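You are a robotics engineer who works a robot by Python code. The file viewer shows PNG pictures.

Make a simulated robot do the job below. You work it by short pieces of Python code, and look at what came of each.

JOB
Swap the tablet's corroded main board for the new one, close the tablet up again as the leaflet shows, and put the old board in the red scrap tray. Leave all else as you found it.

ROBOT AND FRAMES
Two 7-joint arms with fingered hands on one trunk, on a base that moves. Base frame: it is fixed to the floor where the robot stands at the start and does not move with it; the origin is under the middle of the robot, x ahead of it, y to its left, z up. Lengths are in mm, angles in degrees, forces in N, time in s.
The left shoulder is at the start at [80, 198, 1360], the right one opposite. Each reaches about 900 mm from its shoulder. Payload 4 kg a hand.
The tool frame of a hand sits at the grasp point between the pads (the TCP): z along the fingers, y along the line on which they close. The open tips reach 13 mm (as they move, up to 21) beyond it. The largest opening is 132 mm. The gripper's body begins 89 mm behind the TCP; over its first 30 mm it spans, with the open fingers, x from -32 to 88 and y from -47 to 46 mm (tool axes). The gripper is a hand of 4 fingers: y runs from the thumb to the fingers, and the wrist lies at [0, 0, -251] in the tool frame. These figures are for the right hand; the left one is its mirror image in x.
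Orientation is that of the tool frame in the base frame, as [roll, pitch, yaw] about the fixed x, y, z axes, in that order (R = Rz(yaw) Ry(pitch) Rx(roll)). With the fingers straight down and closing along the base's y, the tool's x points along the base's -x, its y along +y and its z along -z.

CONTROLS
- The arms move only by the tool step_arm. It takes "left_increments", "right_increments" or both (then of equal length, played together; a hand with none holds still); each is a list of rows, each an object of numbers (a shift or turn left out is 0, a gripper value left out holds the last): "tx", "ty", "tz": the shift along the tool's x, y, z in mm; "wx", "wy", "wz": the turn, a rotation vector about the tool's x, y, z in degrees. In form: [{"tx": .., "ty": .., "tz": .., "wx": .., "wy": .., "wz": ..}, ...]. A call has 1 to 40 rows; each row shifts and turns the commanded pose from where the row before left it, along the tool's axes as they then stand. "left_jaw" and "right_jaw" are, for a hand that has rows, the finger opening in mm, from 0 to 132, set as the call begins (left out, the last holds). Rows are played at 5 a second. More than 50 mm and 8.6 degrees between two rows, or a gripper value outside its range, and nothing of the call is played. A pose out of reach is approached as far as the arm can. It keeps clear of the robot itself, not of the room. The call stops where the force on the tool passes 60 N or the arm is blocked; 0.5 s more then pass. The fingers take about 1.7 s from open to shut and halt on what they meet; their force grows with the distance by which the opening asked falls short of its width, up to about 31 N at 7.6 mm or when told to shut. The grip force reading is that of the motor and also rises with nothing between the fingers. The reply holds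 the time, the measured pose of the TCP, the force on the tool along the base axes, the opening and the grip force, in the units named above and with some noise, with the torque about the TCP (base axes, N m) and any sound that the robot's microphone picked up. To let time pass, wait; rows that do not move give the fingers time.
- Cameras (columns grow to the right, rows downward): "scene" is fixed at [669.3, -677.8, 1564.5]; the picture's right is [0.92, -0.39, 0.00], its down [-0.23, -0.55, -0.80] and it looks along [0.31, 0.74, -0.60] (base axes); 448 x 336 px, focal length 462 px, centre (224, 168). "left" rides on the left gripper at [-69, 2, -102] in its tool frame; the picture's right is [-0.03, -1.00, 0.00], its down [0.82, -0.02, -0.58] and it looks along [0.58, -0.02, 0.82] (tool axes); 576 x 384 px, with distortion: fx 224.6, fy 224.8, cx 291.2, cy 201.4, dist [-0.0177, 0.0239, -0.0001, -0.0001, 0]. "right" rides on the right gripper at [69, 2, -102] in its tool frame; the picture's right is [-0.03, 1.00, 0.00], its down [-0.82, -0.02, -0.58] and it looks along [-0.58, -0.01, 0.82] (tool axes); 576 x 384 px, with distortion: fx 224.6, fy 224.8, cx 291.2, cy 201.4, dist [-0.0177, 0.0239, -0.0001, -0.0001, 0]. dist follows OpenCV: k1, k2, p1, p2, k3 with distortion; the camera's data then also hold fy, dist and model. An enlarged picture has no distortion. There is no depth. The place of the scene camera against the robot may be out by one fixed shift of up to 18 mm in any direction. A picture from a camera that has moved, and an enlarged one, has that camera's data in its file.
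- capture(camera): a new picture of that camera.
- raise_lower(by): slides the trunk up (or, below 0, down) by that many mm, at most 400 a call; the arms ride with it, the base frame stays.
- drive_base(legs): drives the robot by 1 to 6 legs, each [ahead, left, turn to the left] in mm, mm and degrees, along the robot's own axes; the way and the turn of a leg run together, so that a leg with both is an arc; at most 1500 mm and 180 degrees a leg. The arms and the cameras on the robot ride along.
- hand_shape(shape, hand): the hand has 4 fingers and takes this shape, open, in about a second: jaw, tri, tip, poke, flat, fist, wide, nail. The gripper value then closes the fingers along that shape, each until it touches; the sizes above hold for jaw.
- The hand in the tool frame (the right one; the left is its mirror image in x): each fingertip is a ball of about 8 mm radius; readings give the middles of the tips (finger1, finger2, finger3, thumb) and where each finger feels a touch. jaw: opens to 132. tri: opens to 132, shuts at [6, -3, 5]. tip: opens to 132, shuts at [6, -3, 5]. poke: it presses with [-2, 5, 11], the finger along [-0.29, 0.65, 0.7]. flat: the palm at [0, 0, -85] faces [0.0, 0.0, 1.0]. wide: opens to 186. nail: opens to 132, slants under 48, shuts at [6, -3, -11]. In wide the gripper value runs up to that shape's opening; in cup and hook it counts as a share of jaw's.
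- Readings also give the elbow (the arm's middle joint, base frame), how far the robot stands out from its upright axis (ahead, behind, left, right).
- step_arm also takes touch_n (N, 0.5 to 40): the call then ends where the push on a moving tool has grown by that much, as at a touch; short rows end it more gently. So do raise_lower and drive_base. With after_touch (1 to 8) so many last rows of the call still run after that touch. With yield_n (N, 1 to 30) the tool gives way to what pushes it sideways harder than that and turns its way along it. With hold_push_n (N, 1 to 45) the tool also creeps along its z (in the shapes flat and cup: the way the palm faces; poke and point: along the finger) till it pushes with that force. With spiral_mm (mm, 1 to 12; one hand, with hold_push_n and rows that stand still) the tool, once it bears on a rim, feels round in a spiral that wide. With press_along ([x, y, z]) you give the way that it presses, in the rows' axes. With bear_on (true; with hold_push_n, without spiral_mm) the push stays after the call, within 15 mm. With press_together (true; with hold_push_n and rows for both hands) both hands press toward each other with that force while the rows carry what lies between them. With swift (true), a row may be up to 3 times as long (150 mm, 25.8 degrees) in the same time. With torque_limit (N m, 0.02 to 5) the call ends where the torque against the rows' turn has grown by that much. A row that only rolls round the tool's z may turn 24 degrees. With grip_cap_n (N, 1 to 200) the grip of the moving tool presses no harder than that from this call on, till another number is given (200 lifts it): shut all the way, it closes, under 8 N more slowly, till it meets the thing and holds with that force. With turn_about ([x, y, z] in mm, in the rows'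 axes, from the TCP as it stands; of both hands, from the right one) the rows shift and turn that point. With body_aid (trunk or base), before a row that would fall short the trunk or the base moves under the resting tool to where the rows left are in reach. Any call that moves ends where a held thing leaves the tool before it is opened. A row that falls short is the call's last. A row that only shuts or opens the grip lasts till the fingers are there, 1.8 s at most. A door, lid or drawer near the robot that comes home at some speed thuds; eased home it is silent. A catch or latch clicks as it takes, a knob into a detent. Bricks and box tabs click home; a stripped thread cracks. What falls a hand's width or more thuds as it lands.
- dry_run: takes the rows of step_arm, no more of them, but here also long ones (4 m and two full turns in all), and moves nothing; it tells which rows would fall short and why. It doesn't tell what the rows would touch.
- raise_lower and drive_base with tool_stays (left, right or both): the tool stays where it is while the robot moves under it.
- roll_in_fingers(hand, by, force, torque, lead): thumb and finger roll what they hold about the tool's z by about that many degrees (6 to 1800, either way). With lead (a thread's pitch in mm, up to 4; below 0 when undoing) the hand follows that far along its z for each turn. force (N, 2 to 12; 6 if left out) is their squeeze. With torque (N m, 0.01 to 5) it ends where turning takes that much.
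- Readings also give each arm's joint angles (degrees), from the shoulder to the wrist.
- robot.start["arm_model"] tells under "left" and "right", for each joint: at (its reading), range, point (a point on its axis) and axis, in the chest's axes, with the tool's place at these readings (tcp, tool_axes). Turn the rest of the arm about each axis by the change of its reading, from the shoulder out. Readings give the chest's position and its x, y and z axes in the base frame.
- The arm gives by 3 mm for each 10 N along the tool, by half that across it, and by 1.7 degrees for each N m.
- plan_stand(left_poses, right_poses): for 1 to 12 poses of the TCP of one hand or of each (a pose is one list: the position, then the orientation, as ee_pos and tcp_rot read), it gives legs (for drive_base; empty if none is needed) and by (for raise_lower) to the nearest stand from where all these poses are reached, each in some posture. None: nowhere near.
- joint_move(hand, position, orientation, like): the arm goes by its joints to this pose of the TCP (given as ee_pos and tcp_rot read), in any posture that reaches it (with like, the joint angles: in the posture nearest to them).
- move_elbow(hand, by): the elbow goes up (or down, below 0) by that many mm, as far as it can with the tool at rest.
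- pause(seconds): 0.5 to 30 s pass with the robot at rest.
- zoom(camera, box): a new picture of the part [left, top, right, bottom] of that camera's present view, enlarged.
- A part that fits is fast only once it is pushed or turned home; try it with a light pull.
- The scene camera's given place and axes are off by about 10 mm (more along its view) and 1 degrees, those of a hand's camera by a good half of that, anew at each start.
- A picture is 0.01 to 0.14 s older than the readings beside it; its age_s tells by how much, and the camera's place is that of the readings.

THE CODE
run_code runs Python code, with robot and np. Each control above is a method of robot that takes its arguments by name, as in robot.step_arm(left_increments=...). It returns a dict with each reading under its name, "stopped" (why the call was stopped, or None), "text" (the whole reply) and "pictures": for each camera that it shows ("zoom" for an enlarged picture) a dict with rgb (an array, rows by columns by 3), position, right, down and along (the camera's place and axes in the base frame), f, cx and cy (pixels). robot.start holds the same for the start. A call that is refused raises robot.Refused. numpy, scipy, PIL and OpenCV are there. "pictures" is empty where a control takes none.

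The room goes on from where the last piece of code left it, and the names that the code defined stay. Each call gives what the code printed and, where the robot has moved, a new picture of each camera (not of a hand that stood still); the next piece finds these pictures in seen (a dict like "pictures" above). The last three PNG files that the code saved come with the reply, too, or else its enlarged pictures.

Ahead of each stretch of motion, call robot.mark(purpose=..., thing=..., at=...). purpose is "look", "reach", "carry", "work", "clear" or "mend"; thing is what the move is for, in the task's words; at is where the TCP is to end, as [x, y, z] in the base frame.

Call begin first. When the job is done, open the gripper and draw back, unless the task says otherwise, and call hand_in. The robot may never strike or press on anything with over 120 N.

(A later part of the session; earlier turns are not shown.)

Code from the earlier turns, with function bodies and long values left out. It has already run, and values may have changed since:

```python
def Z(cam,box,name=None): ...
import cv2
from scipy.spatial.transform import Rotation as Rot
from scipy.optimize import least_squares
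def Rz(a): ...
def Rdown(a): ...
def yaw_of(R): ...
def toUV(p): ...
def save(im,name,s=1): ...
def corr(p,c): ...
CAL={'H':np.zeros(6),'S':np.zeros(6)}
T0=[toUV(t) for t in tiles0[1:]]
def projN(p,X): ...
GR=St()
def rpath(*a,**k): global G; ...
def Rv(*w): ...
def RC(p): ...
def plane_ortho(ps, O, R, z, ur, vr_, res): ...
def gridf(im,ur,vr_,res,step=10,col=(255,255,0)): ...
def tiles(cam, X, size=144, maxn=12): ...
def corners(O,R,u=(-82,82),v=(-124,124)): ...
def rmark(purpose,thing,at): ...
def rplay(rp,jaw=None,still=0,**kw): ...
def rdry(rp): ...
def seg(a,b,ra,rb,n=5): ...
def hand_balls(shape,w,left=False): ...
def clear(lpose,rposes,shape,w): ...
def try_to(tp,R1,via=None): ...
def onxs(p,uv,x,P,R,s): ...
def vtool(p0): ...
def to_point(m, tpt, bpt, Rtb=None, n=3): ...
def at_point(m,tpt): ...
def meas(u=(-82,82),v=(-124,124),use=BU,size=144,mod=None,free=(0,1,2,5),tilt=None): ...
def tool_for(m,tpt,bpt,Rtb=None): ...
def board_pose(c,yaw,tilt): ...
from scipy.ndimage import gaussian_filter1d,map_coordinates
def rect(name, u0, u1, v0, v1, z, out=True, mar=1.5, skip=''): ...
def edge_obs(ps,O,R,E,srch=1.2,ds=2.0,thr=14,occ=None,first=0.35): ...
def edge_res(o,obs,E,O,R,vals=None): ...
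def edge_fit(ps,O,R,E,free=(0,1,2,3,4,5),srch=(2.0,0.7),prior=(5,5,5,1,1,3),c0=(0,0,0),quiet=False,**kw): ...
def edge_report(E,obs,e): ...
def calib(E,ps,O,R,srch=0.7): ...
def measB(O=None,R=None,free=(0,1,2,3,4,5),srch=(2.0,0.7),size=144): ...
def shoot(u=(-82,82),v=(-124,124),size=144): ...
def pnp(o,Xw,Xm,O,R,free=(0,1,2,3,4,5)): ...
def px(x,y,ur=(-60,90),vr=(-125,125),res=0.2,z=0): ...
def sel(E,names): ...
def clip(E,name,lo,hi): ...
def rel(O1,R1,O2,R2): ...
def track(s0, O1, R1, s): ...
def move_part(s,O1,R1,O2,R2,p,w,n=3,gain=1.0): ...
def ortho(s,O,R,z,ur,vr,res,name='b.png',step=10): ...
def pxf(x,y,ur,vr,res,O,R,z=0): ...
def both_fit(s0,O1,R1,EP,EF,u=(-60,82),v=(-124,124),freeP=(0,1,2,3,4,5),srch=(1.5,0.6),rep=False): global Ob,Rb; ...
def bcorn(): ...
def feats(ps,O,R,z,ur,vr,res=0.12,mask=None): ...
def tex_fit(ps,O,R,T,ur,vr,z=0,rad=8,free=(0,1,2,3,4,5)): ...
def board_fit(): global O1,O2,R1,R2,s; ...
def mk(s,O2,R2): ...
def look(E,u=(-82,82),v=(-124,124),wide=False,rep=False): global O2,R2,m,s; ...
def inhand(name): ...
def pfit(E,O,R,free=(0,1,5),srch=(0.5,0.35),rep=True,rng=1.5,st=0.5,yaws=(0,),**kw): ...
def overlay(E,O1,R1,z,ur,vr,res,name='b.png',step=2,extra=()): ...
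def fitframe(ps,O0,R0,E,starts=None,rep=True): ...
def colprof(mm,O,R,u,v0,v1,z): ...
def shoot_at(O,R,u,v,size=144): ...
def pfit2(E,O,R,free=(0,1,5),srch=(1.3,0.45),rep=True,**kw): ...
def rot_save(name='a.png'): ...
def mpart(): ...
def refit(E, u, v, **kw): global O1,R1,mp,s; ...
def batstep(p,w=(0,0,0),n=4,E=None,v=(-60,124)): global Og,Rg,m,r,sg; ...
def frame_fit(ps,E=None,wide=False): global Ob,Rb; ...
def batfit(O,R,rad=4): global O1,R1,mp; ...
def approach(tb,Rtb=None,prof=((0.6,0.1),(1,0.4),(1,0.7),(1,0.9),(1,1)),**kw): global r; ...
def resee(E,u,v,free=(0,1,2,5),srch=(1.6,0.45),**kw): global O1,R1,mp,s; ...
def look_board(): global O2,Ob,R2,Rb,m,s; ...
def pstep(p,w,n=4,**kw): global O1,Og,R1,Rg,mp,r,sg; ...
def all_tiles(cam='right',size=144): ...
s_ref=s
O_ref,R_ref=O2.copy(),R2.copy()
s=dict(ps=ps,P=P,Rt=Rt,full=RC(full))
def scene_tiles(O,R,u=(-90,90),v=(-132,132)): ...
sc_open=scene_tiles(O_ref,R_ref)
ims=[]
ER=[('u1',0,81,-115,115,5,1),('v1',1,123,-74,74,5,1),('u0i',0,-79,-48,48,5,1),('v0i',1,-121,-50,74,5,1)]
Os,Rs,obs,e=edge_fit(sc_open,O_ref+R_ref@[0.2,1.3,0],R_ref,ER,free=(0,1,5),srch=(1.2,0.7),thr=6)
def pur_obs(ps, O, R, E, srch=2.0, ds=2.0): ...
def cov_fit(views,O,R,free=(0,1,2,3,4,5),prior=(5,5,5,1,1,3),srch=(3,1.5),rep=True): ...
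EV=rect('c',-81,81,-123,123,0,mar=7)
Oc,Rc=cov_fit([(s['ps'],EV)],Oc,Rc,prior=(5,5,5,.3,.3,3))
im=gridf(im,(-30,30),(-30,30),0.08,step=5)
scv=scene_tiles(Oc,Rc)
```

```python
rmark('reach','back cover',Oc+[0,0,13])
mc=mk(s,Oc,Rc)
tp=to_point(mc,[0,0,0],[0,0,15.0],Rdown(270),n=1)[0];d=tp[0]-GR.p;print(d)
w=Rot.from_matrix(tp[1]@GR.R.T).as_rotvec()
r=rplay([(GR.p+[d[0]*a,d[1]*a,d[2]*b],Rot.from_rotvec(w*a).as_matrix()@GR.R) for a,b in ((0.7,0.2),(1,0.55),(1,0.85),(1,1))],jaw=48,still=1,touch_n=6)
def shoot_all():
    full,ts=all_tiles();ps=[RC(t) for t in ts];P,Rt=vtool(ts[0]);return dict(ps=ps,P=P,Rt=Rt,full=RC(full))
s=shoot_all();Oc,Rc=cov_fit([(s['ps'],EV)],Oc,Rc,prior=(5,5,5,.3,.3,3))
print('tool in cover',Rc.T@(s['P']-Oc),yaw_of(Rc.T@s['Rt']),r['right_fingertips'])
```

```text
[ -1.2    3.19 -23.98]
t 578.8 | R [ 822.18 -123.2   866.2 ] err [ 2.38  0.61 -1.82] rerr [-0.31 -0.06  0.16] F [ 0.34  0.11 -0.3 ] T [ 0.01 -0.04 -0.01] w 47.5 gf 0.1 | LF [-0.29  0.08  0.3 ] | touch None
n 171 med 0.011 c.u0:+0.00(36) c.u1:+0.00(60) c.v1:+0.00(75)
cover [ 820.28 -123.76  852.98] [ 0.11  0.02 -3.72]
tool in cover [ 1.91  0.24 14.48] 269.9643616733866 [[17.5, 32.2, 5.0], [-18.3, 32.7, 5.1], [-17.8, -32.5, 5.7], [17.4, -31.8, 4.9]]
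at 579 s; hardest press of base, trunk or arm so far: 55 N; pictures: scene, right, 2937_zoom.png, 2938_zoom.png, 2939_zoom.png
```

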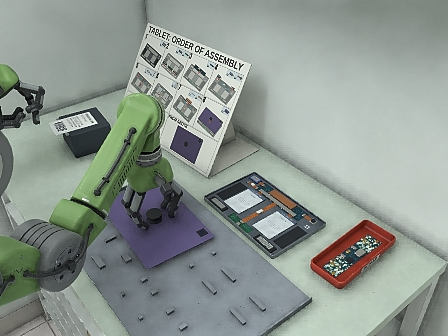

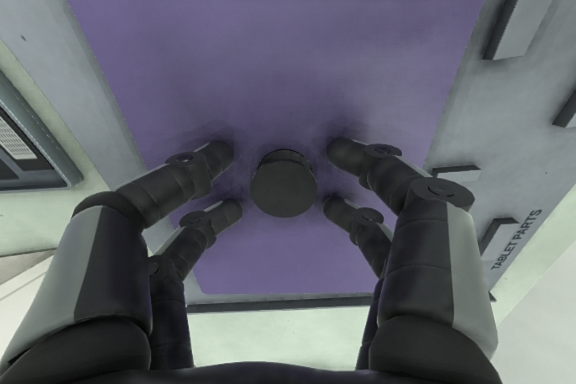

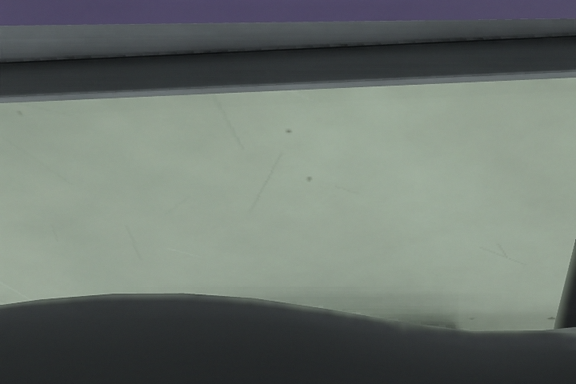

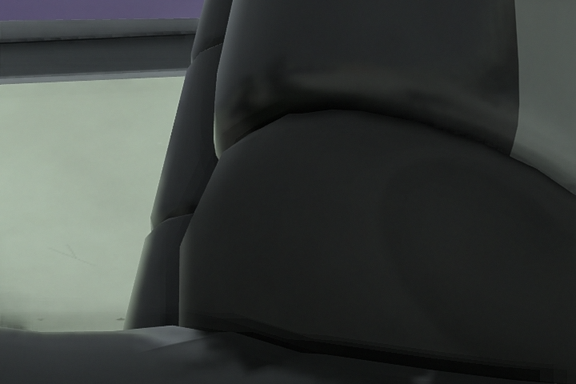

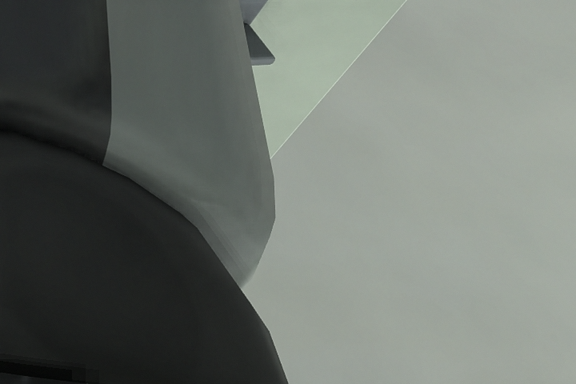

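```python
p0=GR.p.copy()
r=rplay([(p0+[-1.0,0,-0.3],GR.R),(p0+[-1.6,0,-1.0],GR.R),(p0+[-1.6,0,-1.8],GR.R),(p0+[-1.6,0,-2.4],GR.R)],jaw=0,still=3,grip_cap_n=22)
s=shoot_all();Oc,Rc=cov_fit([(s['ps'],EV)],Oc,Rc,prior=(5,5,5,1,1,3))
print('tool in cover',Rc.T@(s['P']-Oc),yaw_of(Rc.T@s['Rt']),r['right_fingertips']);save(s['full']['rgb'],'a.png',2)
```

```text
t 580.7 | R [ 821.91 -124.16  866.4 ] err [ 3.71 -0.36  0.78] rerr [-0.22 -0.17  0.06] F [-0.78 -0.33  5.95] T [-0.09  0.01 -0.07] w 11.6 gf 0.1 | LF [ 0.05 -0.04 -0.02] | touch [[17.2, 12.5, 13.2], None, [-17.3, -12.2, 12.0], None]
n 158 med 0.007 c.u0:-0.00(38) c.u1:-0.00(52) c.v1:-0.00(68)
cover [ 820.35 -123.96  852.16] [ 0.04 -0.01 -3.63]
tool in cover [ 0.42 -0.03 15.24] 269.8708555769903 [[18.1, 13.7, 5.9], [-17.4, 15.8, 6.4], [-18.0, -13.0, 6.3], [18.6, -17.2, 6.3]]
at 581 s; hardest press of base, trunk or arm so far: 55 N; pictures: scene, right, a.png
```

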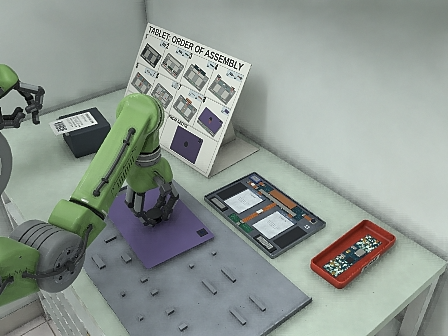

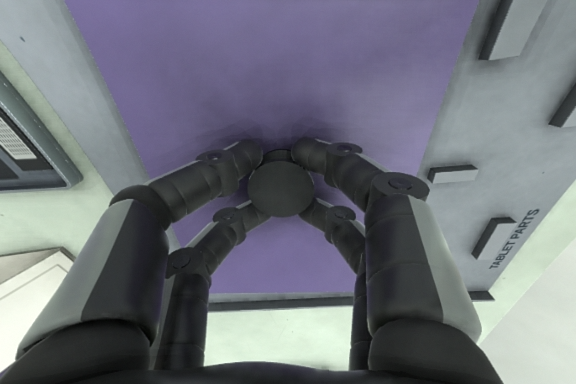

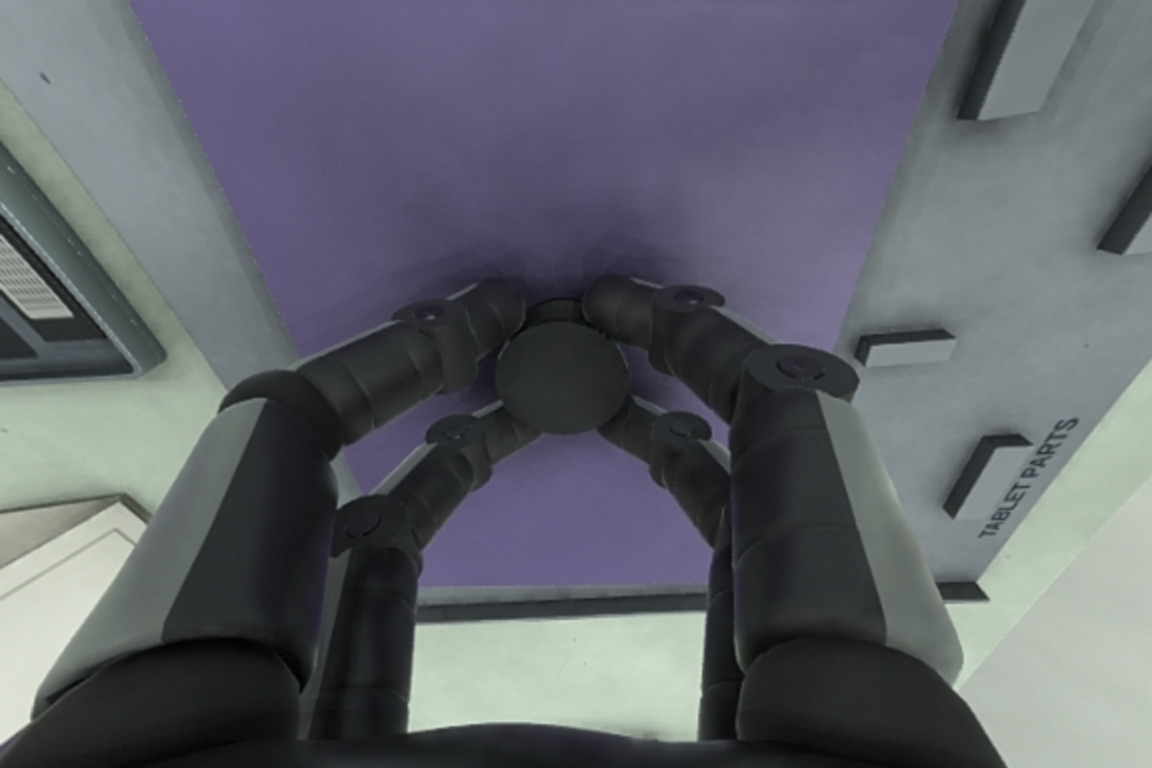

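```python
r=rplay([],jaw=0,still=4,grip_cap_n=22)
s=shoot_all();Oc,Rc=cov_fit([(s['ps'],EV)],Oc,Rc,prior=(5,5,5,1,1,3))
print('tool in cover',Rc.T@(s['P']-Oc),yaw_of(Rc.T@s['Rt']),r['right_fingertips']);save(s['full']['rgb'],'a.png',2)
```

```text
t 582.0 | R [ 819.86 -124.84  865.2 ] err [ 1.66 -1.03 -0.42] rerr [-0.12 -0.18 -0.14] F [-1.21 -0.13  6.72] T [ 0.07 -0.07 -0.04] w 7.3 gf 22.3 | LF [-0.23 -0.06 -0.32] | touch [[15.9, 6.9, 3.7], [-16.8, 5.5, 3.2], [-16.4, -7.7, 4.2], [15.9, -9.3, 0.4]]
n 149 med 0.009 c.u0:+0.00(39) c.u1:+0.00(51) c.v1:+0.00(59)
cover [ 822.28 -125.06  852.77] [ 0.03 -0.03 -1.83]
tool in cover [-1.02  0.19 12.51] 267.75839945210447 [[18.4, 5.9, 4.4], [-18.0, 5.7, 3.7], [-18.4, -7.8, 4.1], [19.6, -9.9, 2.4]]
at 582 s; hardest press of base, trunk or arm so far: 55 N; pictures: scene, right, a.png
```

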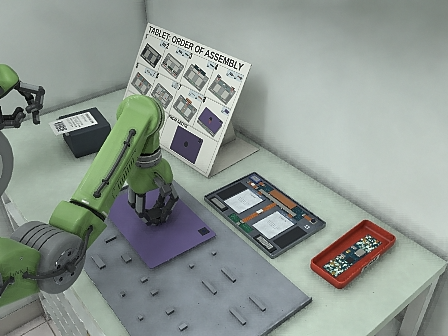

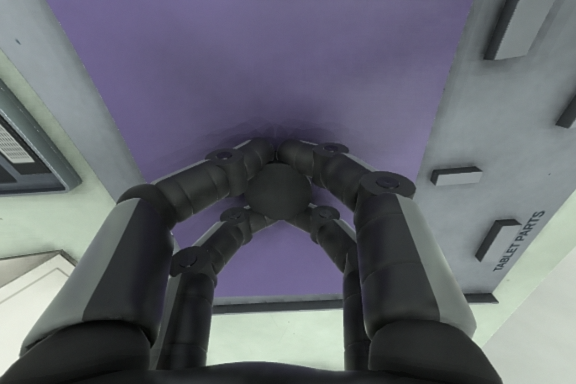

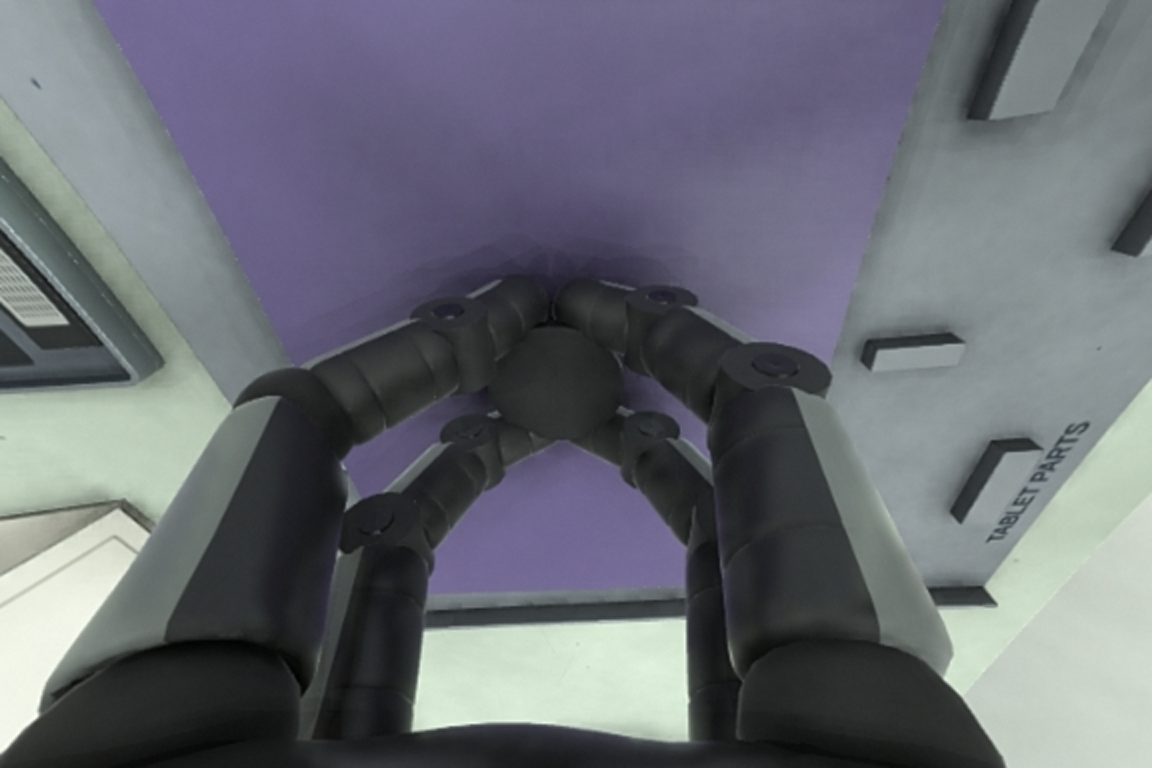

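```python
Tc_p=Rc.T@(s['P']-Oc);Tc_R=Rc.T@s['Rt'];s_g=s;Oc_g,Rc_g=Oc.copy(),Rc.copy()
Rgoal=Rz(yaw_of(R_ref))@Rz(yaw_of(Tc_R)-270)@Rdown(270)
Rcmd=Rz(yaw_of(Rgoal)-yaw_of(s['Rt']))@GR.R
pg=O_ref+R_ref@(np.array([0,0,6.5+12])+Tc_p);print(pg,yaw_of(Rcmd))
rmark('carry','back cover',O_ref+R_ref@(np.array([0,0,6.5])+Tc_p))
rp=rpath([GR.p+[0,0,28],[850,-240,895],[pg[0]-20,pg[1],892],pg],R1=Rcmd,v=26,rnd=45)
print(len(rp));print(np.array([a for a,b in rp]).round(0).tolist());print(rdry(rp))
```

```text
[1032.72 -249.6   876.32] 267.31700791249324
16
[[818.0, -124.0, 869.0], [818.0, -124.0, 880.0], [821.0, -133.0, 893.0], [827.0, -157.0, 894.0], [834.0, -182.0, 894.0], [841.0, -206.0, 895.0], [856.0, -227.0, 895.0], [878.0, -240.0, 894.0], [903.0, -243.0, 894.0], [929.0, -245.0, 894.0], [954.0, -246.0, 893.0], [980.0, -248.0, 893.0], [1005.0, -249.0, 892.0], [1021.0, -250.0, 885.0], [1030.0, -250.0, 879.0], [1033.0, -250.0, 876.0]]
16 every row is in reach
True
at 582 s; hardest press of base, trunk or arm so far: 55 N; pictures: scene
```

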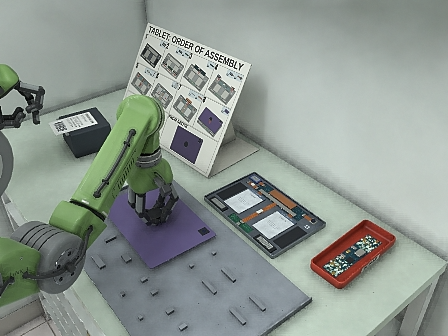

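```python
r=rplay(rp,still=1)
s=shoot_all();Oc,Rc=track(s_g,Oc_g,Rc_g,s);Oc,Rc=cov_fit([(s['ps'],EV)],Oc,Rc,prior=(5,5,5,2,2,3),srch=(5,3,1.5))
print('tool in cover',Rc.T@(s['P']-Oc),yaw_of(Rc.T@s['Rt']),r['right_fingertips']);rel(Oc,Rc,O_ref,R_ref)
save(s['full']['rgb'],'a.png',2)
p=Z('scene',[190,150,340,262]);save(p,'b.png',2)
```

```text
t 586.4 | R [1032.94 -249.31  876.3 ] err [ 0.22  0.29 -0.02] rerr [-0.01 -0.08 -0.22] F [ 0.4  -0.42 -0.7 ] T [-0.   -0.01  0.01] w 7.5 gf 21.8 | LF [ 0.26 -1.32 -0.1 ] | touch [[17.1, 5.7, 2.1], [-17.1, 5.2, 1.7], [-16.0, -6.6, 2.9], [17.9, -10.0, -0.9]]
n 152 med 0.010 c.u0:+0.00(40) c.u1:-0.00(52) c.v1:-0.01(60)
cover [1033.99 -251.02  865.9 ] [ 0.06  1.95 -0.18]
tool in cover [-1.16  0.15 11.36] 267.3046916341492 [[17.4, 5.4, 3.1], [-18.0, 4.8, 2.5], [-18.4, -7.5, 4.1], [19.6, -9.9, 2.4]]
part in body [ 0.24 -1.22 20.59] rot [0.03 2.04 0.38]
at 586 s; hardest press of base, trunk or arm so far: 55 N; pictures: scene, right, a.png, b.png
```

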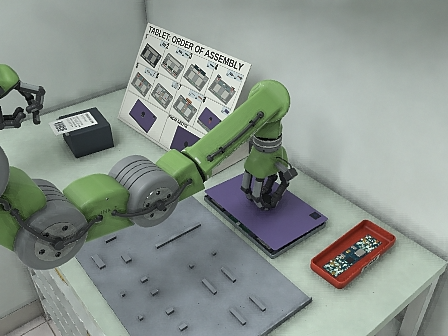

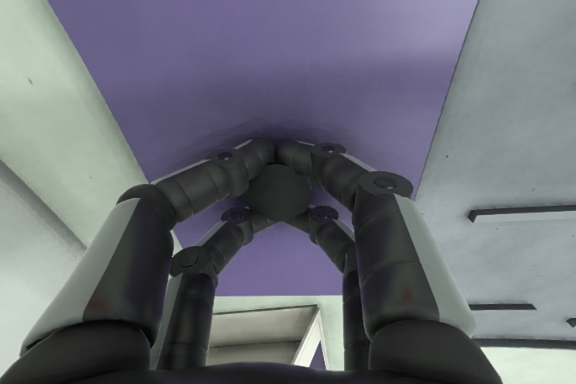

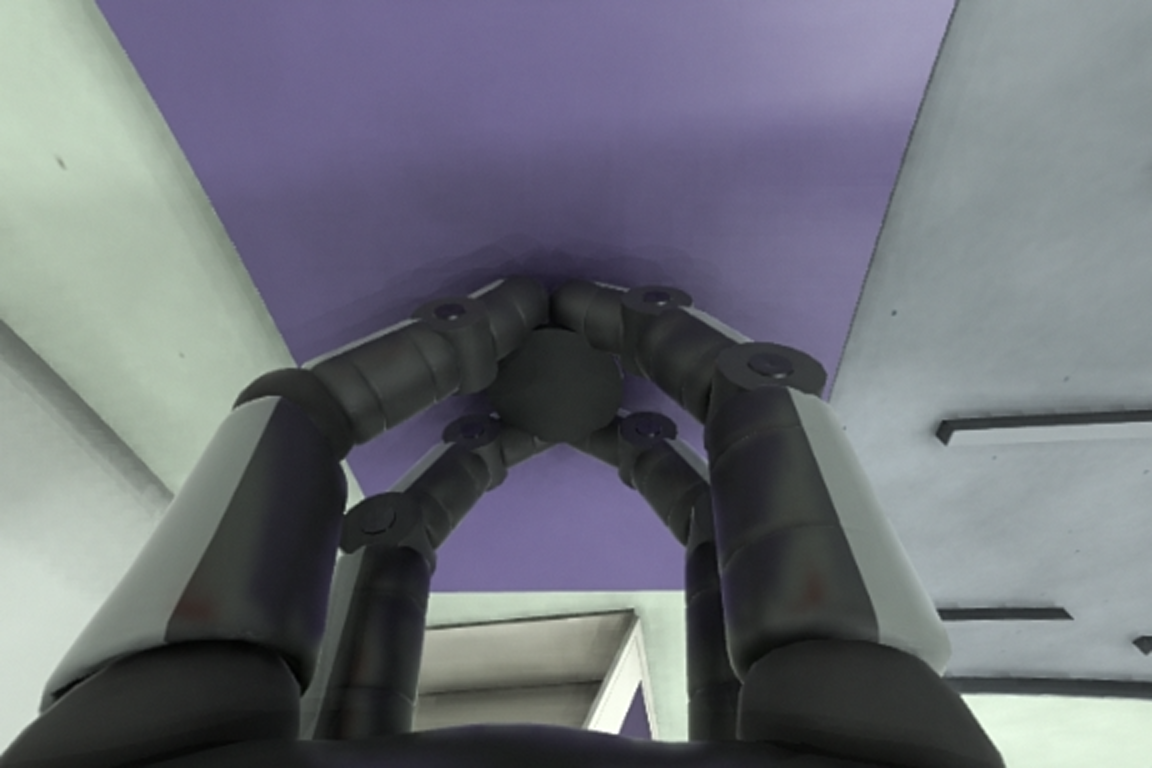

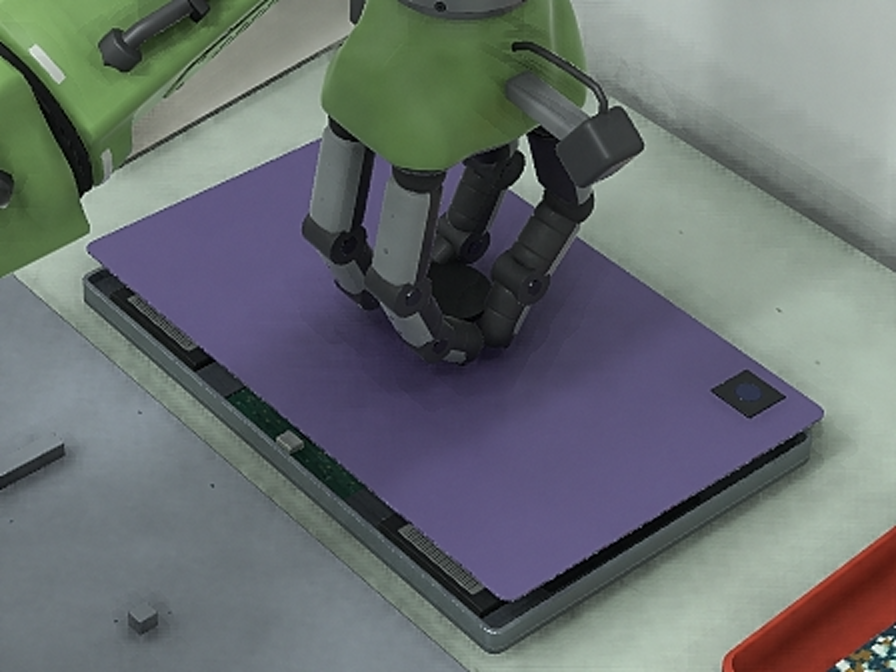

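```python
def speck(ps,O,R,z,u,v,rad=4,res=0.1,ret=False):
    best=None
    for p in ps:
        X=O+R@[u,v,z]
        if (X-p['position'])@p['along']<=0: continue
        uv=projN(p,np.array([O+R@[u+a,v+b,z] for a in(-rad,rad) for b in(-rad,rad)]));H,W=p['rgb'].shape[:2]
        mg=min(uv[:,0].min(),uv[:,1].min(),W-uv[:,0].max(),H-uv[:,1].max())
        if best is None or mg>best[0]: best=(mg,p)
    if best is None or best[0]<-8: return None
    im,M=plane_ortho([best[1]],O,R,z,(u-rad,u+rad),(v-rad,v+rad),res);g=cv2.GaussianBlur(im.astype(float).mean(2),(0,0),2.0)
    bg=np.median(g[M]);d=np.where(cv2.erode(M.astype(np.uint8),np.ones((9,9)))>0,bg-g,0);i,j=np.unravel_index(d.argmax(),d.shape);pk=d[i,j]
    n,lab=cv2.connectedComponents((d>0.45*pk).astype(np.uint8));mm_=lab==lab[i,j];w=(d-0.45*pk)*mm_;I,J=np.indices(d.shape)
    uu=u+rad-((w*I).sum()/w.sum()+.5)*res;vv=v+rad-((w*J).sum()/w.sum()+.5)*res
    return (np.array([uu,vv,z]),pk,mm_.sum()*res*res)+((im,) if ret else ())
ZB,ZM=840.5-O_ref[2],843.5-O_ref[2]
c0=[(133.5,-55.5,ZB),(138.7,3.3,ZB),(-5,146.5,ZB),(-67,214,ZB),(-107.5,1,ZM),(-105,50,ZM),(-117.5,127.5,ZM),(-192.5,-58.5,ZM)]
SP=[];ims=[]
for u,v,z in c0:
    a=speck(s_ref['ps'],O_ref,R_ref,z,u,v,ret=True);print(a[:3]);SP.append(a[0]);b=speck(s['ps'],O_ref,R_ref,z,a[0][0],a[0][1],ret=True);print('   now',b[:3] if b else None)
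    ims.append(np.vstack([a[3][:79,:79],b[3][:79,:79] if b else 0*a[3][:79,:79]]))
save(np.hstack(ims),'a.png',2)
im,M=plane_ortho(s['ps'],O_ref,R_ref,ZB,(-220,200),(-100,300),0.35);save(gridf(im,(-220,200),(-100,300),0.35,step=20),'b.png')
```

```text
(array([133.32, -55.88,  -4.81]), np.float64(43.12016618021616), np.float64(2.5100000000000002))
   now (array([132.01, -55.31,  -4.81]), np.float64(44.89185145020684), np.float64(2.68))
(array([138.51,   3.33,  -4.81]), np.float64(31.831910998580113), np.float64(1.7400000000000002))
   now (array([137.19,   3.88,  -4.81]), np.float64(32.691334821197756), np.float64(1.82))
(array([ -5.16, 146.29,  -4.81]), np.float64(40.98881882315422), np.float64(2.23))
   now (array([ -1.85, 143.73,  -4.81]), np.float64(1.2974848308357423), np.float64(1.4500000000000002))
(array([-66.89, 214.13,  -4.81]), np.float64(48.356337638821984), np.float64(2.16))
   now (array([-66.93, 212.96,  -4.81]), np.float64(11.066656013007993), np.float64(15.720000000000002))
(array([-107.68,    0.99,   -1.81]), np.float64(40.85367134623971), np.float64(2.06))
   now (array([-109.8 ,    2.22,   -1.81]), np.float64(38.30225053331715), np.float64(2.14))
(array([-104.97,   49.88,   -1.81]), np.float64(57.04968210913505), np.float64(1.33))
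   now (array([-107.19,   51.36,   -1.81]), np.float64(48.52489017664047), np.float64(0.86))
(array([-117.69,  127.24,   -1.81]), np.float64(41.427960507931644), np.float64(1.3100000000000003))
   now (array([-120.83,  125.65,   -1.81]), np.float64(8.301785799210897), np.float64(15.11))
(array([-192.76,  -58.93,   -1.81]), np.float64(35.43248941857034), np.float64(1.5200000000000002))
   now None
at 586 s; hardest press of base, trunk or arm so far: 55 N; pictures: a.png, b.png
```

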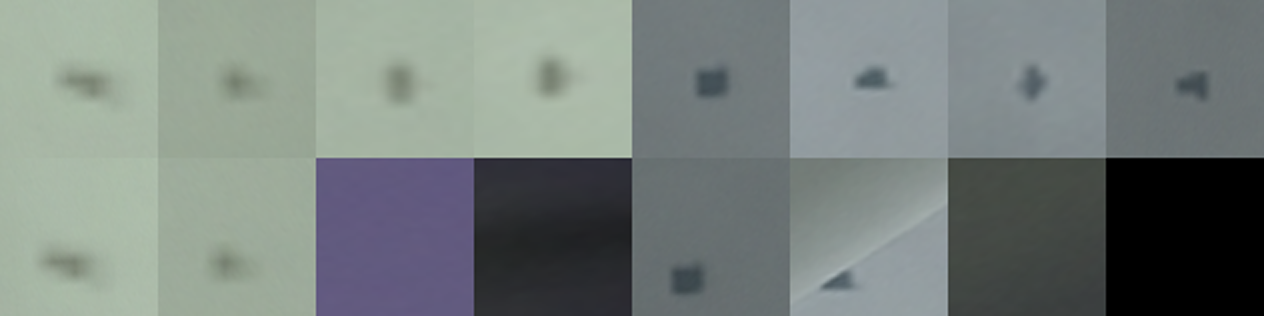

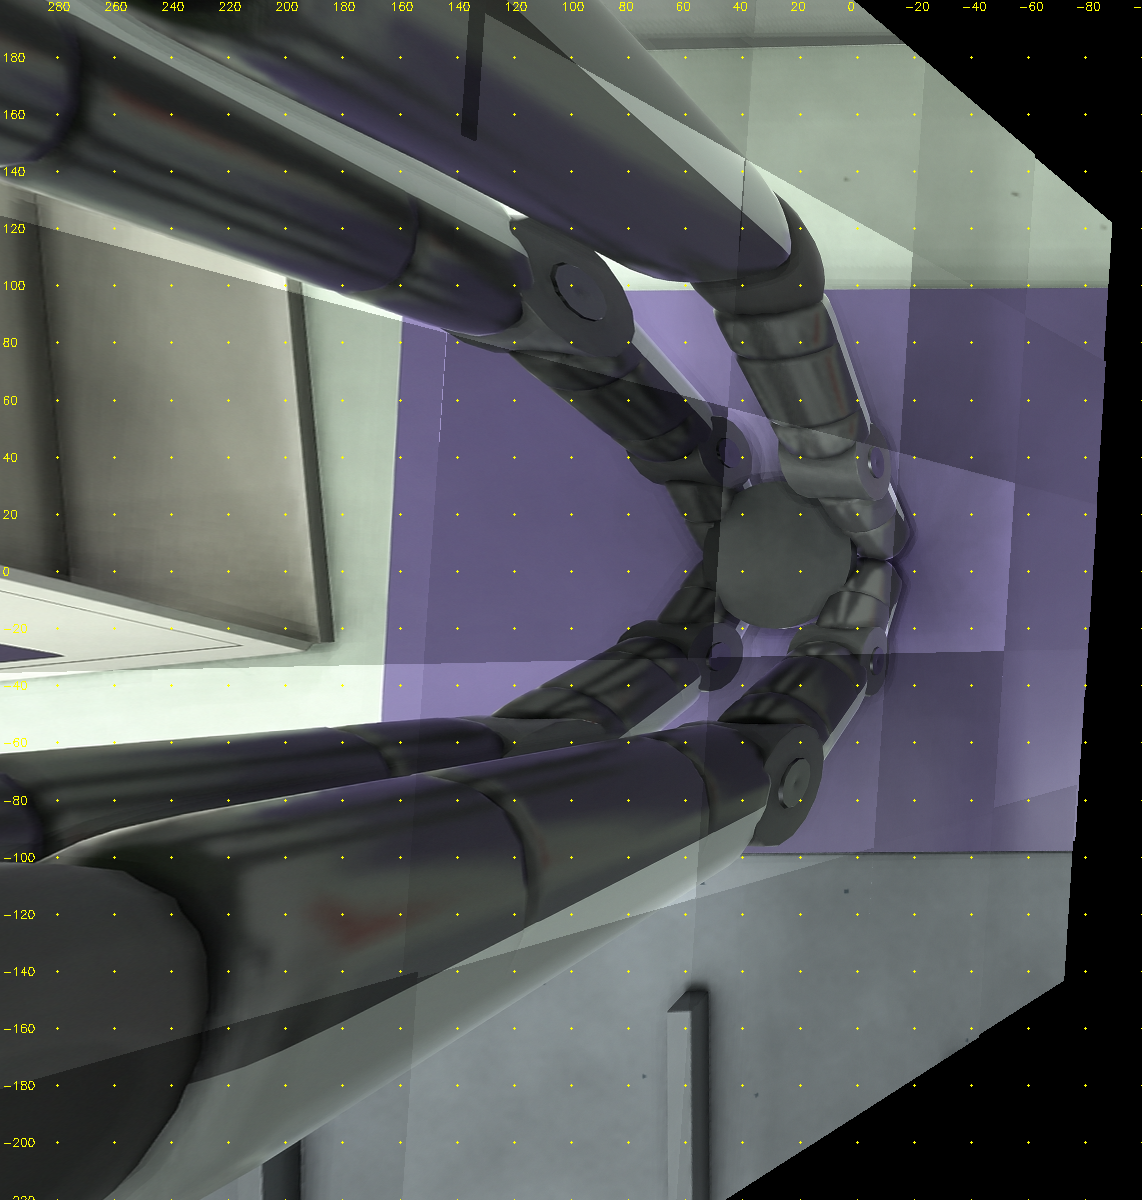

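```python
def foot_pts(ps,O,R,line,srch=2.5,us=np.arange(-12,76,3.0)):
    out=[]
    for u in us:
        v=line[0]*u+line[1];best=None
        for p in ps:
            if (O+R@[u,v,ZB]-p['position'])@p['along']<=0: continue
            uv=projN(p,np.array([O+R@[u+a,v+b,ZB] for a in(-1.5,1.5) for b in(-srch-1,srch+1)]));H,W=p['rgb'].shape[:2]
            mg=min(uv[:,0].min(),uv[:,1].min(),W-uv[:,0].max(),H-uv[:,1].max())
            if mg>2 and (best is None or mg>best[0]): best=(mg,p)
        if best is None: continue
        t=np.arange(-srch-1,srch+1,0.05);X=np.stack(np.broadcast_arrays(u+np.linspace(-1.2,1.2,9)[None],v+t[:,None]+line[0]*np.linspace(-1.2,1.2,9)[None],ZB),-1)@R.T+O
        uv=(projN(best[1],X)-.5).astype(np.float32);g=cv2.remap(best[1]['rgb'],uv[...,0],uv[...,1],cv2.INTER_CUBIC).astype(float).mean((1,2))
        d=-gaussian_filter1d(g,4,order=1);i=np.argmax(d[8:-8])+8
        if d[i]*20<25: continue
        out.append([u,v+t[i],ZB])
    return np.array(out)
fp=foot_pts(s_ref['ps'],O_ref,R_ref,(0.095,183.5));FL=np.polyfit(fp[:,0],fp[:,1],1);print(FL,len(fp),np.std(fp[:,1]-np.polyval(FL,fp[:,0])))
def bench_fit(s,O,R,idx=(0,1,4,5),prior=0.15):
    o=s['ps'][0]['position'];A=[];D=[]
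    for i in idx:
        b=speck(s['ps'],O,R,SP[i][2],SP[i][0],SP[i][1])
        if b is None or b[1]<22 or not 0.6<b[2]<4: continue
        A.append(SP[i]);d=O+R@b[0]-o;D.append(d/np.linalg.norm(d))
    A=np.array(A);D=np.array(D);fp=foot_pts(s['ps'],O,R,FL);F=fp@R.T+O-o
    def un(x): return O+x[:3],Rv(*x[3:])@R
    def f(x):
        O_,R_=un(x);oo=R_.T@(o-O_);Dd=D@R_;X=oo+Dd*((A[:,2]-oo[2])/Dd[:,2])[:,None];Fd=F@R_;Y=oo+Fd*((ZB-oo[2])/Fd[:,2])[:,None]
        return np.r_[(X-A)[:,:2].ravel(),0.15*(Y[:,1]-np.polyval(FL,Y[:,0])),x[3:5]*0.05/prior]
    sol=least_squares(f,np.zeros(6),loss='soft_l1',f_scale=0.08);print('bench n',len(A),len(fp),np.round(sol.fun[:2*len(A)],2),'foot %.2f'%(np.median(abs(sol.fun[2*len(A):-2]))/.15),sol.x)
    return un(sol.x)
O2,R2=bench_fit(s,O_ref,R_ref);pc,wc=rel(Oc,Rc,O2,R2)
# scene check
def scene_cov(pc,wc,free=(0,1,5)):
    scv=scene_tiles(Os+[0,0,pc[2]],Rs);EVs=[(n,a,v,lo,hi,z,sd) for n,a,v,lo,hi,z,sd in rect('c',-81,81,-123,123,0,mar=7)]
    O,R=cov_fit([(scv,EVs)],Os+Rs@pc,Rs@Rv(*wc),free=free);rel(O,R,Os,Rs);return scv,O,R
scv,Ocs,Rcs=scene_cov(pc,wc)
pc0=np.array([0,0,6.4]);O0_,R0_=cov_fit([([corr(toUV(t) if abs(t['position'][0]-669.3)<1 else t,CAL['S']) for t in T0],EV)],np.array([1059,-223,851.7]),Rz(0.9),free=(0,1,5),srch=(5,3,1.5))
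```

```text
[  0.1 183.4] 30 0.036620964540493156
bench n 4 30 [ 0.01  0.02  0.   -0.04  0.07  0.04 -0.1  -0.02] foot 0.03 [-1.45  0.62  0.62 -0.02  0.2  -0.04]
part in body [ 1.63 -1.83 19.97] rot [0.06 1.84 0.41]
n 322 med 0.258 c.u0:-0.17(117) c.u1:+0.55(72) c.v0:-0.16(75) c.v1:+0.31(58)
cover [1035.06 -250.31  865.28] [ 0.08  1.75 -0.22]
part in body [ 0.92 -2.38 19.97] rot [0.05 1.84 0.49]
n 384 med 0.358 c.u0:-0.44(117) c.u1:+0.44(117) c.v0:-0.25(75) c.v1:+0.30(75)
cover [1059.42 -221.15  851.7 ] [0.   0.   0.85]
at 586 s; hardest press of base, trunk or arm so far: 55 N; pictures: 3032_zoom.png, 3033_zoom.png, 3034_zoom.png
```

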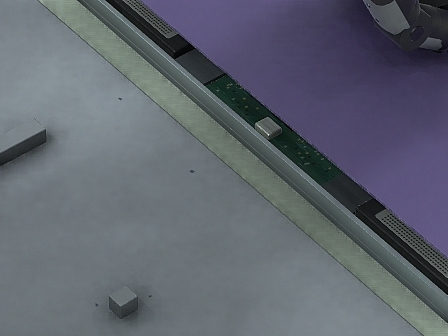

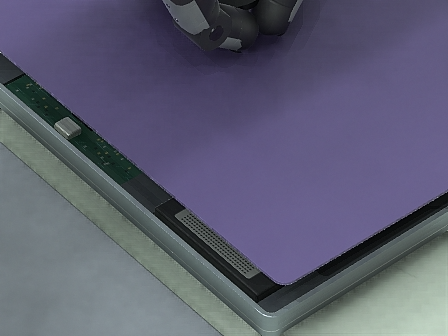

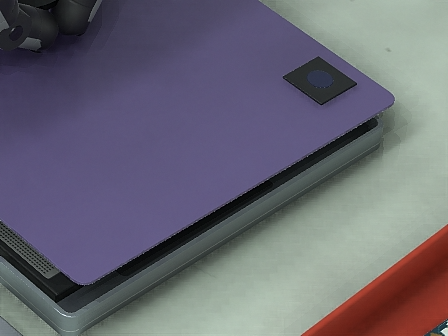

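```python
EVS=[(n,a,v,lo,hi,(-1.0 if sd<0 else 0.0),sd) for n,a,v,lo,hi,z,sd in EV]
def scene_cov(pc,wc,free=(0,1,5)):
    scv=scene_tiles(Os+[0,0,pc[2]],Rs)
    O,R=cov_fit([(scv,EVS)],Os+Rs@pc,Rs@Rv(*wc),free=free);print('scene:',end=' ');rel(O,R,Os,Rs);return scv,O,R
def cmeas():
    global s,Oc,Rc,O2,R2,pc,wc,scv
    s0=s;s=shoot_all();Oc,Rc=track(s0,Oc,Rc,s);Oc,Rc=cov_fit([(s['ps'],EV)],Oc,Rc,prior=(5,5,5,2,2,3),srch=(3,1.5))
    print('tool in cover',Rc.T@(s['P']-Oc),'%.2f'%yaw_of(Rc.T@s['Rt']),(Rc.T@s['Rt'])[:2,2]*57.3)
    O2,R2=bench_fit(s,O_ref,R_ref);O2,R2=bench_fit(s,O2,R2);print('hand:',end=' ');pc,wc=rel(Oc,Rc,O2,R2);scv,_,_=scene_cov(pc,wc)
    im,M=plane_ortho(scv,Os,Rs,5,(-100,100),(-140,140),0.22);save(gridf(im,(-100,100),(-140,140),0.22,step=20),'a.png')
def cstep(p,w=(0,0,0),n=3,**kw):
    global r
    r=rplay(move_part(s,Oc,Rc,O2,R2,p,w,n=n),still=1,**kw);cmeas()
cstep([0.15,0.15,9.5],n=4,touch_n=4)
```

```text
tool step [ -1.85   2.02 -10.49] [-0.08 -1.84 -0.41]
t 587.7 | R [1033.18 -248.44  864.7 ] err [ 2.31 -0.86 -1.13] rerr [-0.22 -0.04  0.29] F [-1.24  0.76 -0.7 ] T [-0.02  0.01  0.  ] w 7.5 gf 22.4 | LF [0.49 0.28 1.1 ] | touch [[17.2, 5.6, 1.1], [-17.4, 5.3, 1.6], [-16.6, -7.1, 3.7], [17.4, -9.1, 0.1]]
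n 152 med 0.009 c.u0:-0.00(40) c.u1:+0.00(52) c.v1:+0.00(60)
cover [1034.2  -247.14  852.9 ] [-0.18 -0.01 -0.12]
tool in cover [-1.16  0.22 11.33] 267.31 [1.84 0.1 ]
bench n 3 30 [ 0.   -0.01  0.03 -0.01 -0.03  0.03] foot 0.06 [-0.41  2.39 -0.68 -0.02  0.07 -0.03]
bench n 4 30 [-0.01  0.01  0.02 -0.01  0.03 -0.01 -0.03  0.02] foot 0.06 [ 0.01  0.   -0.01  0.    0.01  0.01]
hand: part in body [0.81 0.27 8.28] rot [-0.18 -0.    0.46]
n 319 med 0.110 c.u0:+0.10(117) c.u1:-0.15(71) c.v0:-0.04(75) c.v1:+0.06(56)
cover [1035.12 -247.25  853.59] [-0.16 -0.09 -0.34]
scene: part in body [0.93 0.69 8.28] rot [-0.18 -0.    0.38]
at 588 s; hardest press of base, trunk or arm so far: 55 N; pictures: scene, right, a.png
```

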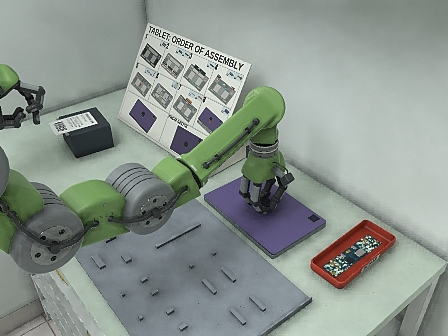

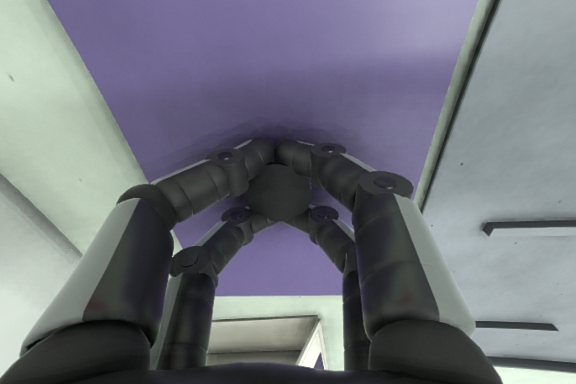

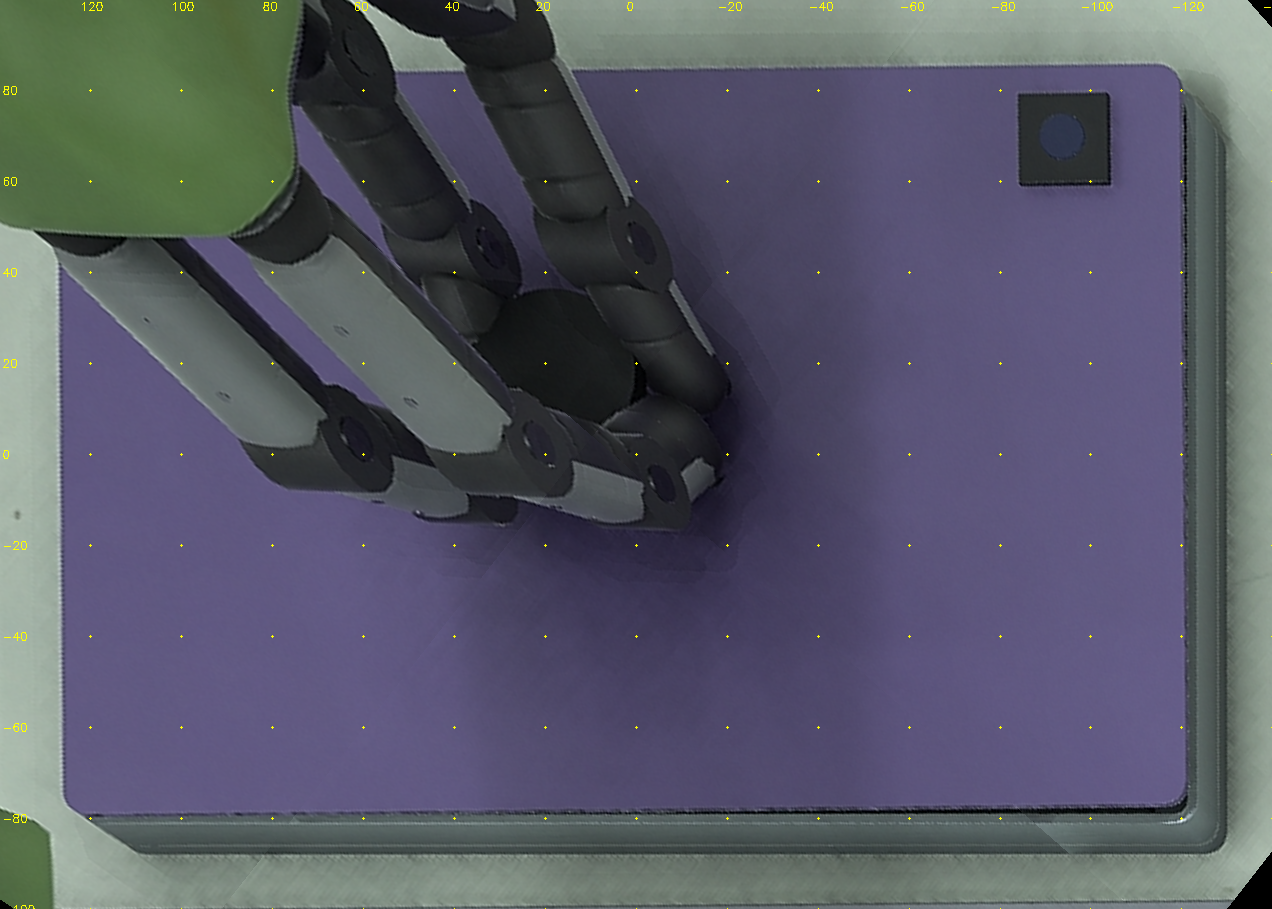

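```python
cstep([-0.05,-0.15,8.0],w=(0,0,0.03),n=2,touch_n=3)
```

```text
tool step [-0.86 -0.44 -0.27] [ 0.18 -0.   -0.43]
t 588.5 | R [1030.36 -247.04  866.9 ] err [0.34 0.98 1.35] rerr [-0.11 -0.15  0.21] F [-0.59 -0.25 -0.8 ] T [ 0.01 -0.    0.01] w 7.5 gf 22.3 | LF [-0.85 -0.8  -0.5 ] | touch [[17.0, 5.4, 1.4], [-16.9, 5.7, 1.4], [-16.0, -6.7, 3.2], [17.4, -8.3, -0.8]]
n 152 med 0.008 c.u0:-0.00(40) c.u1:+0.00(52) c.v1:+0.00(60)
cover [1033.08 -247.24  854.31] [ 0.23 -0.21 -0.61]
tool in cover [-1.17  0.18 11.36] 267.32 [1.85 0.1 ]
bench n 4 30 [-0.01  0.    0.01 -0.01  0.03 -0.01 -0.03  0.03] foot 0.06 [-0.81  1.84  0.07  0.03  0.07  0.03]
bench n 4 30 [-0.01  0.    0.01 -0.01  0.03 -0.01 -0.03  0.02] foot 0.06 [ 0.01 -0.    0.   -0.    0.    0.  ]
hand: part in body [0.08 0.73 8.93] rot [ 0.19 -0.2  -0.09]
n 318 med 0.215 c.u0:+0.15(117) c.u1:-0.28(71) c.v0:+0.18(75) c.v1:-0.64(55)
cover [1034.31 -247.43  854.24] [ 0.2  -0.29 -0.73]
scene: part in body [0.12 0.49 8.93] rot [ 0.19 -0.2  -0.01]
at 589 s; hardest press of base, trunk or arm so far: 55 N; pictures: scene, a.png
```

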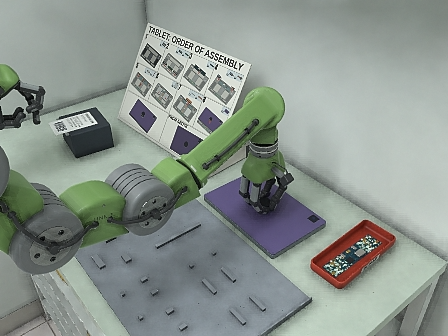

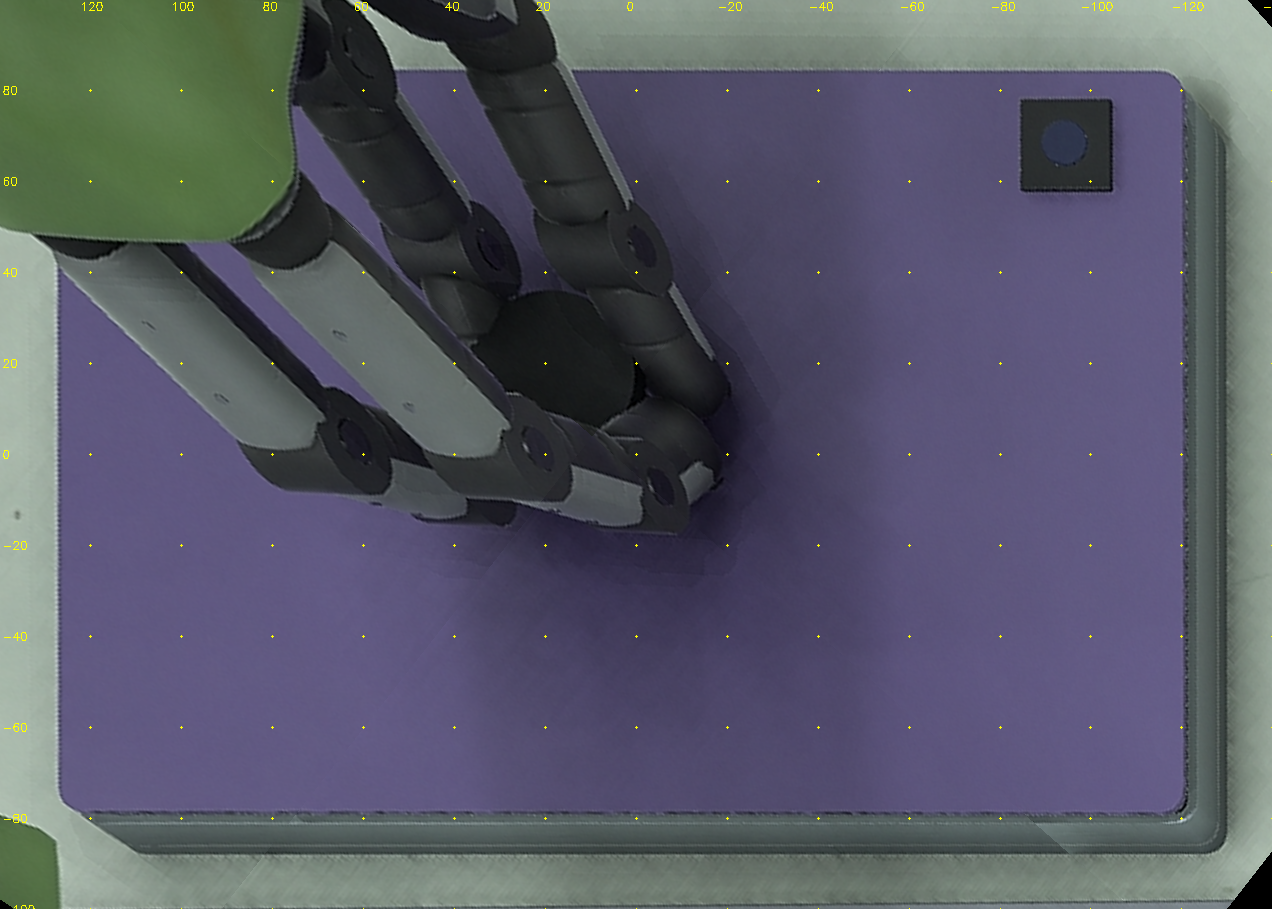

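```python
tp=move_part(s,Oc,Rc,O2,R2,[0,0.05,5.2],(0,0,0),n=1)[0];d=tp[0]-GR.p;w=Rot.from_matrix(tp[1]@GR.R.T).as_rotvec()*0.6
r=rplay([(GR.p+[d[0]*a,d[1]*a,d[2]*b],Rot.from_rotvec(w*a).as_matrix()@GR.R) for a,b in ((1,0.25),(1,0.5),(1,0.75),(1,1))],still=1,touch_n=5);cmeas()
```

```text
tool step [-0.05 -0.64 -3.73] [-0.19  0.21  0.09]
t 589.7 | R [1031.96 -248.73  862.6 ] err [ 2.   -0.07  0.77] rerr [-0.1  -0.27  0.26] F [0.05 2.06 1.1 ] T [-0.02  0.05  0.01] w 7.6 gf 22.1 | LF [-1.05  0.71 -0.6 ] | touch [[17.2, 5.5, 2.3], [-16.8, 5.6, 1.9], [-16.3, -7.1, 3.2], [17.0, -8.4, 1.4]]
   ! heard: snap
n 152 med 0.010 c.u0:+0.00(40) c.u1:+0.00(52) c.v1:-0.00(60)
cover [1033.43 -248.97  851.61] [-0.1  -0.06 -0.61]
tool in cover [-1.22  0.12 11.33] 267.34 [1.99 0.16]
bench n 4 30 [-0.01  0.01  0.01 -0.01  0.03 -0.02 -0.04  0.03] foot 0.05 [-0.32  0.67  0.03 -0.17  0.1   0.03]
bench n 4 30 [-0.01  0.    0.02 -0.01  0.03 -0.01 -0.04  0.03] foot 0.06 [ 0.01 -0.    0.   -0.    0.01  0.  ]
hand: part in body [-0.05  0.13  6.27] rot [ 0.05 -0.07 -0.09]
n 318 med 0.140 c.u0:+0.09(117) c.u1:-0.19(71) c.v0:+0.12(75) c.v1:-0.21(55)
cover [1034.19 -247.77  851.58] [ 0.07 -0.16 -0.76]
scene: part in body [0.01 0.15 6.27] rot [ 0.05 -0.07 -0.05]
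at 590 s; hardest press of base, trunk or arm so far: 55 N; pictures: scene, a.png
```

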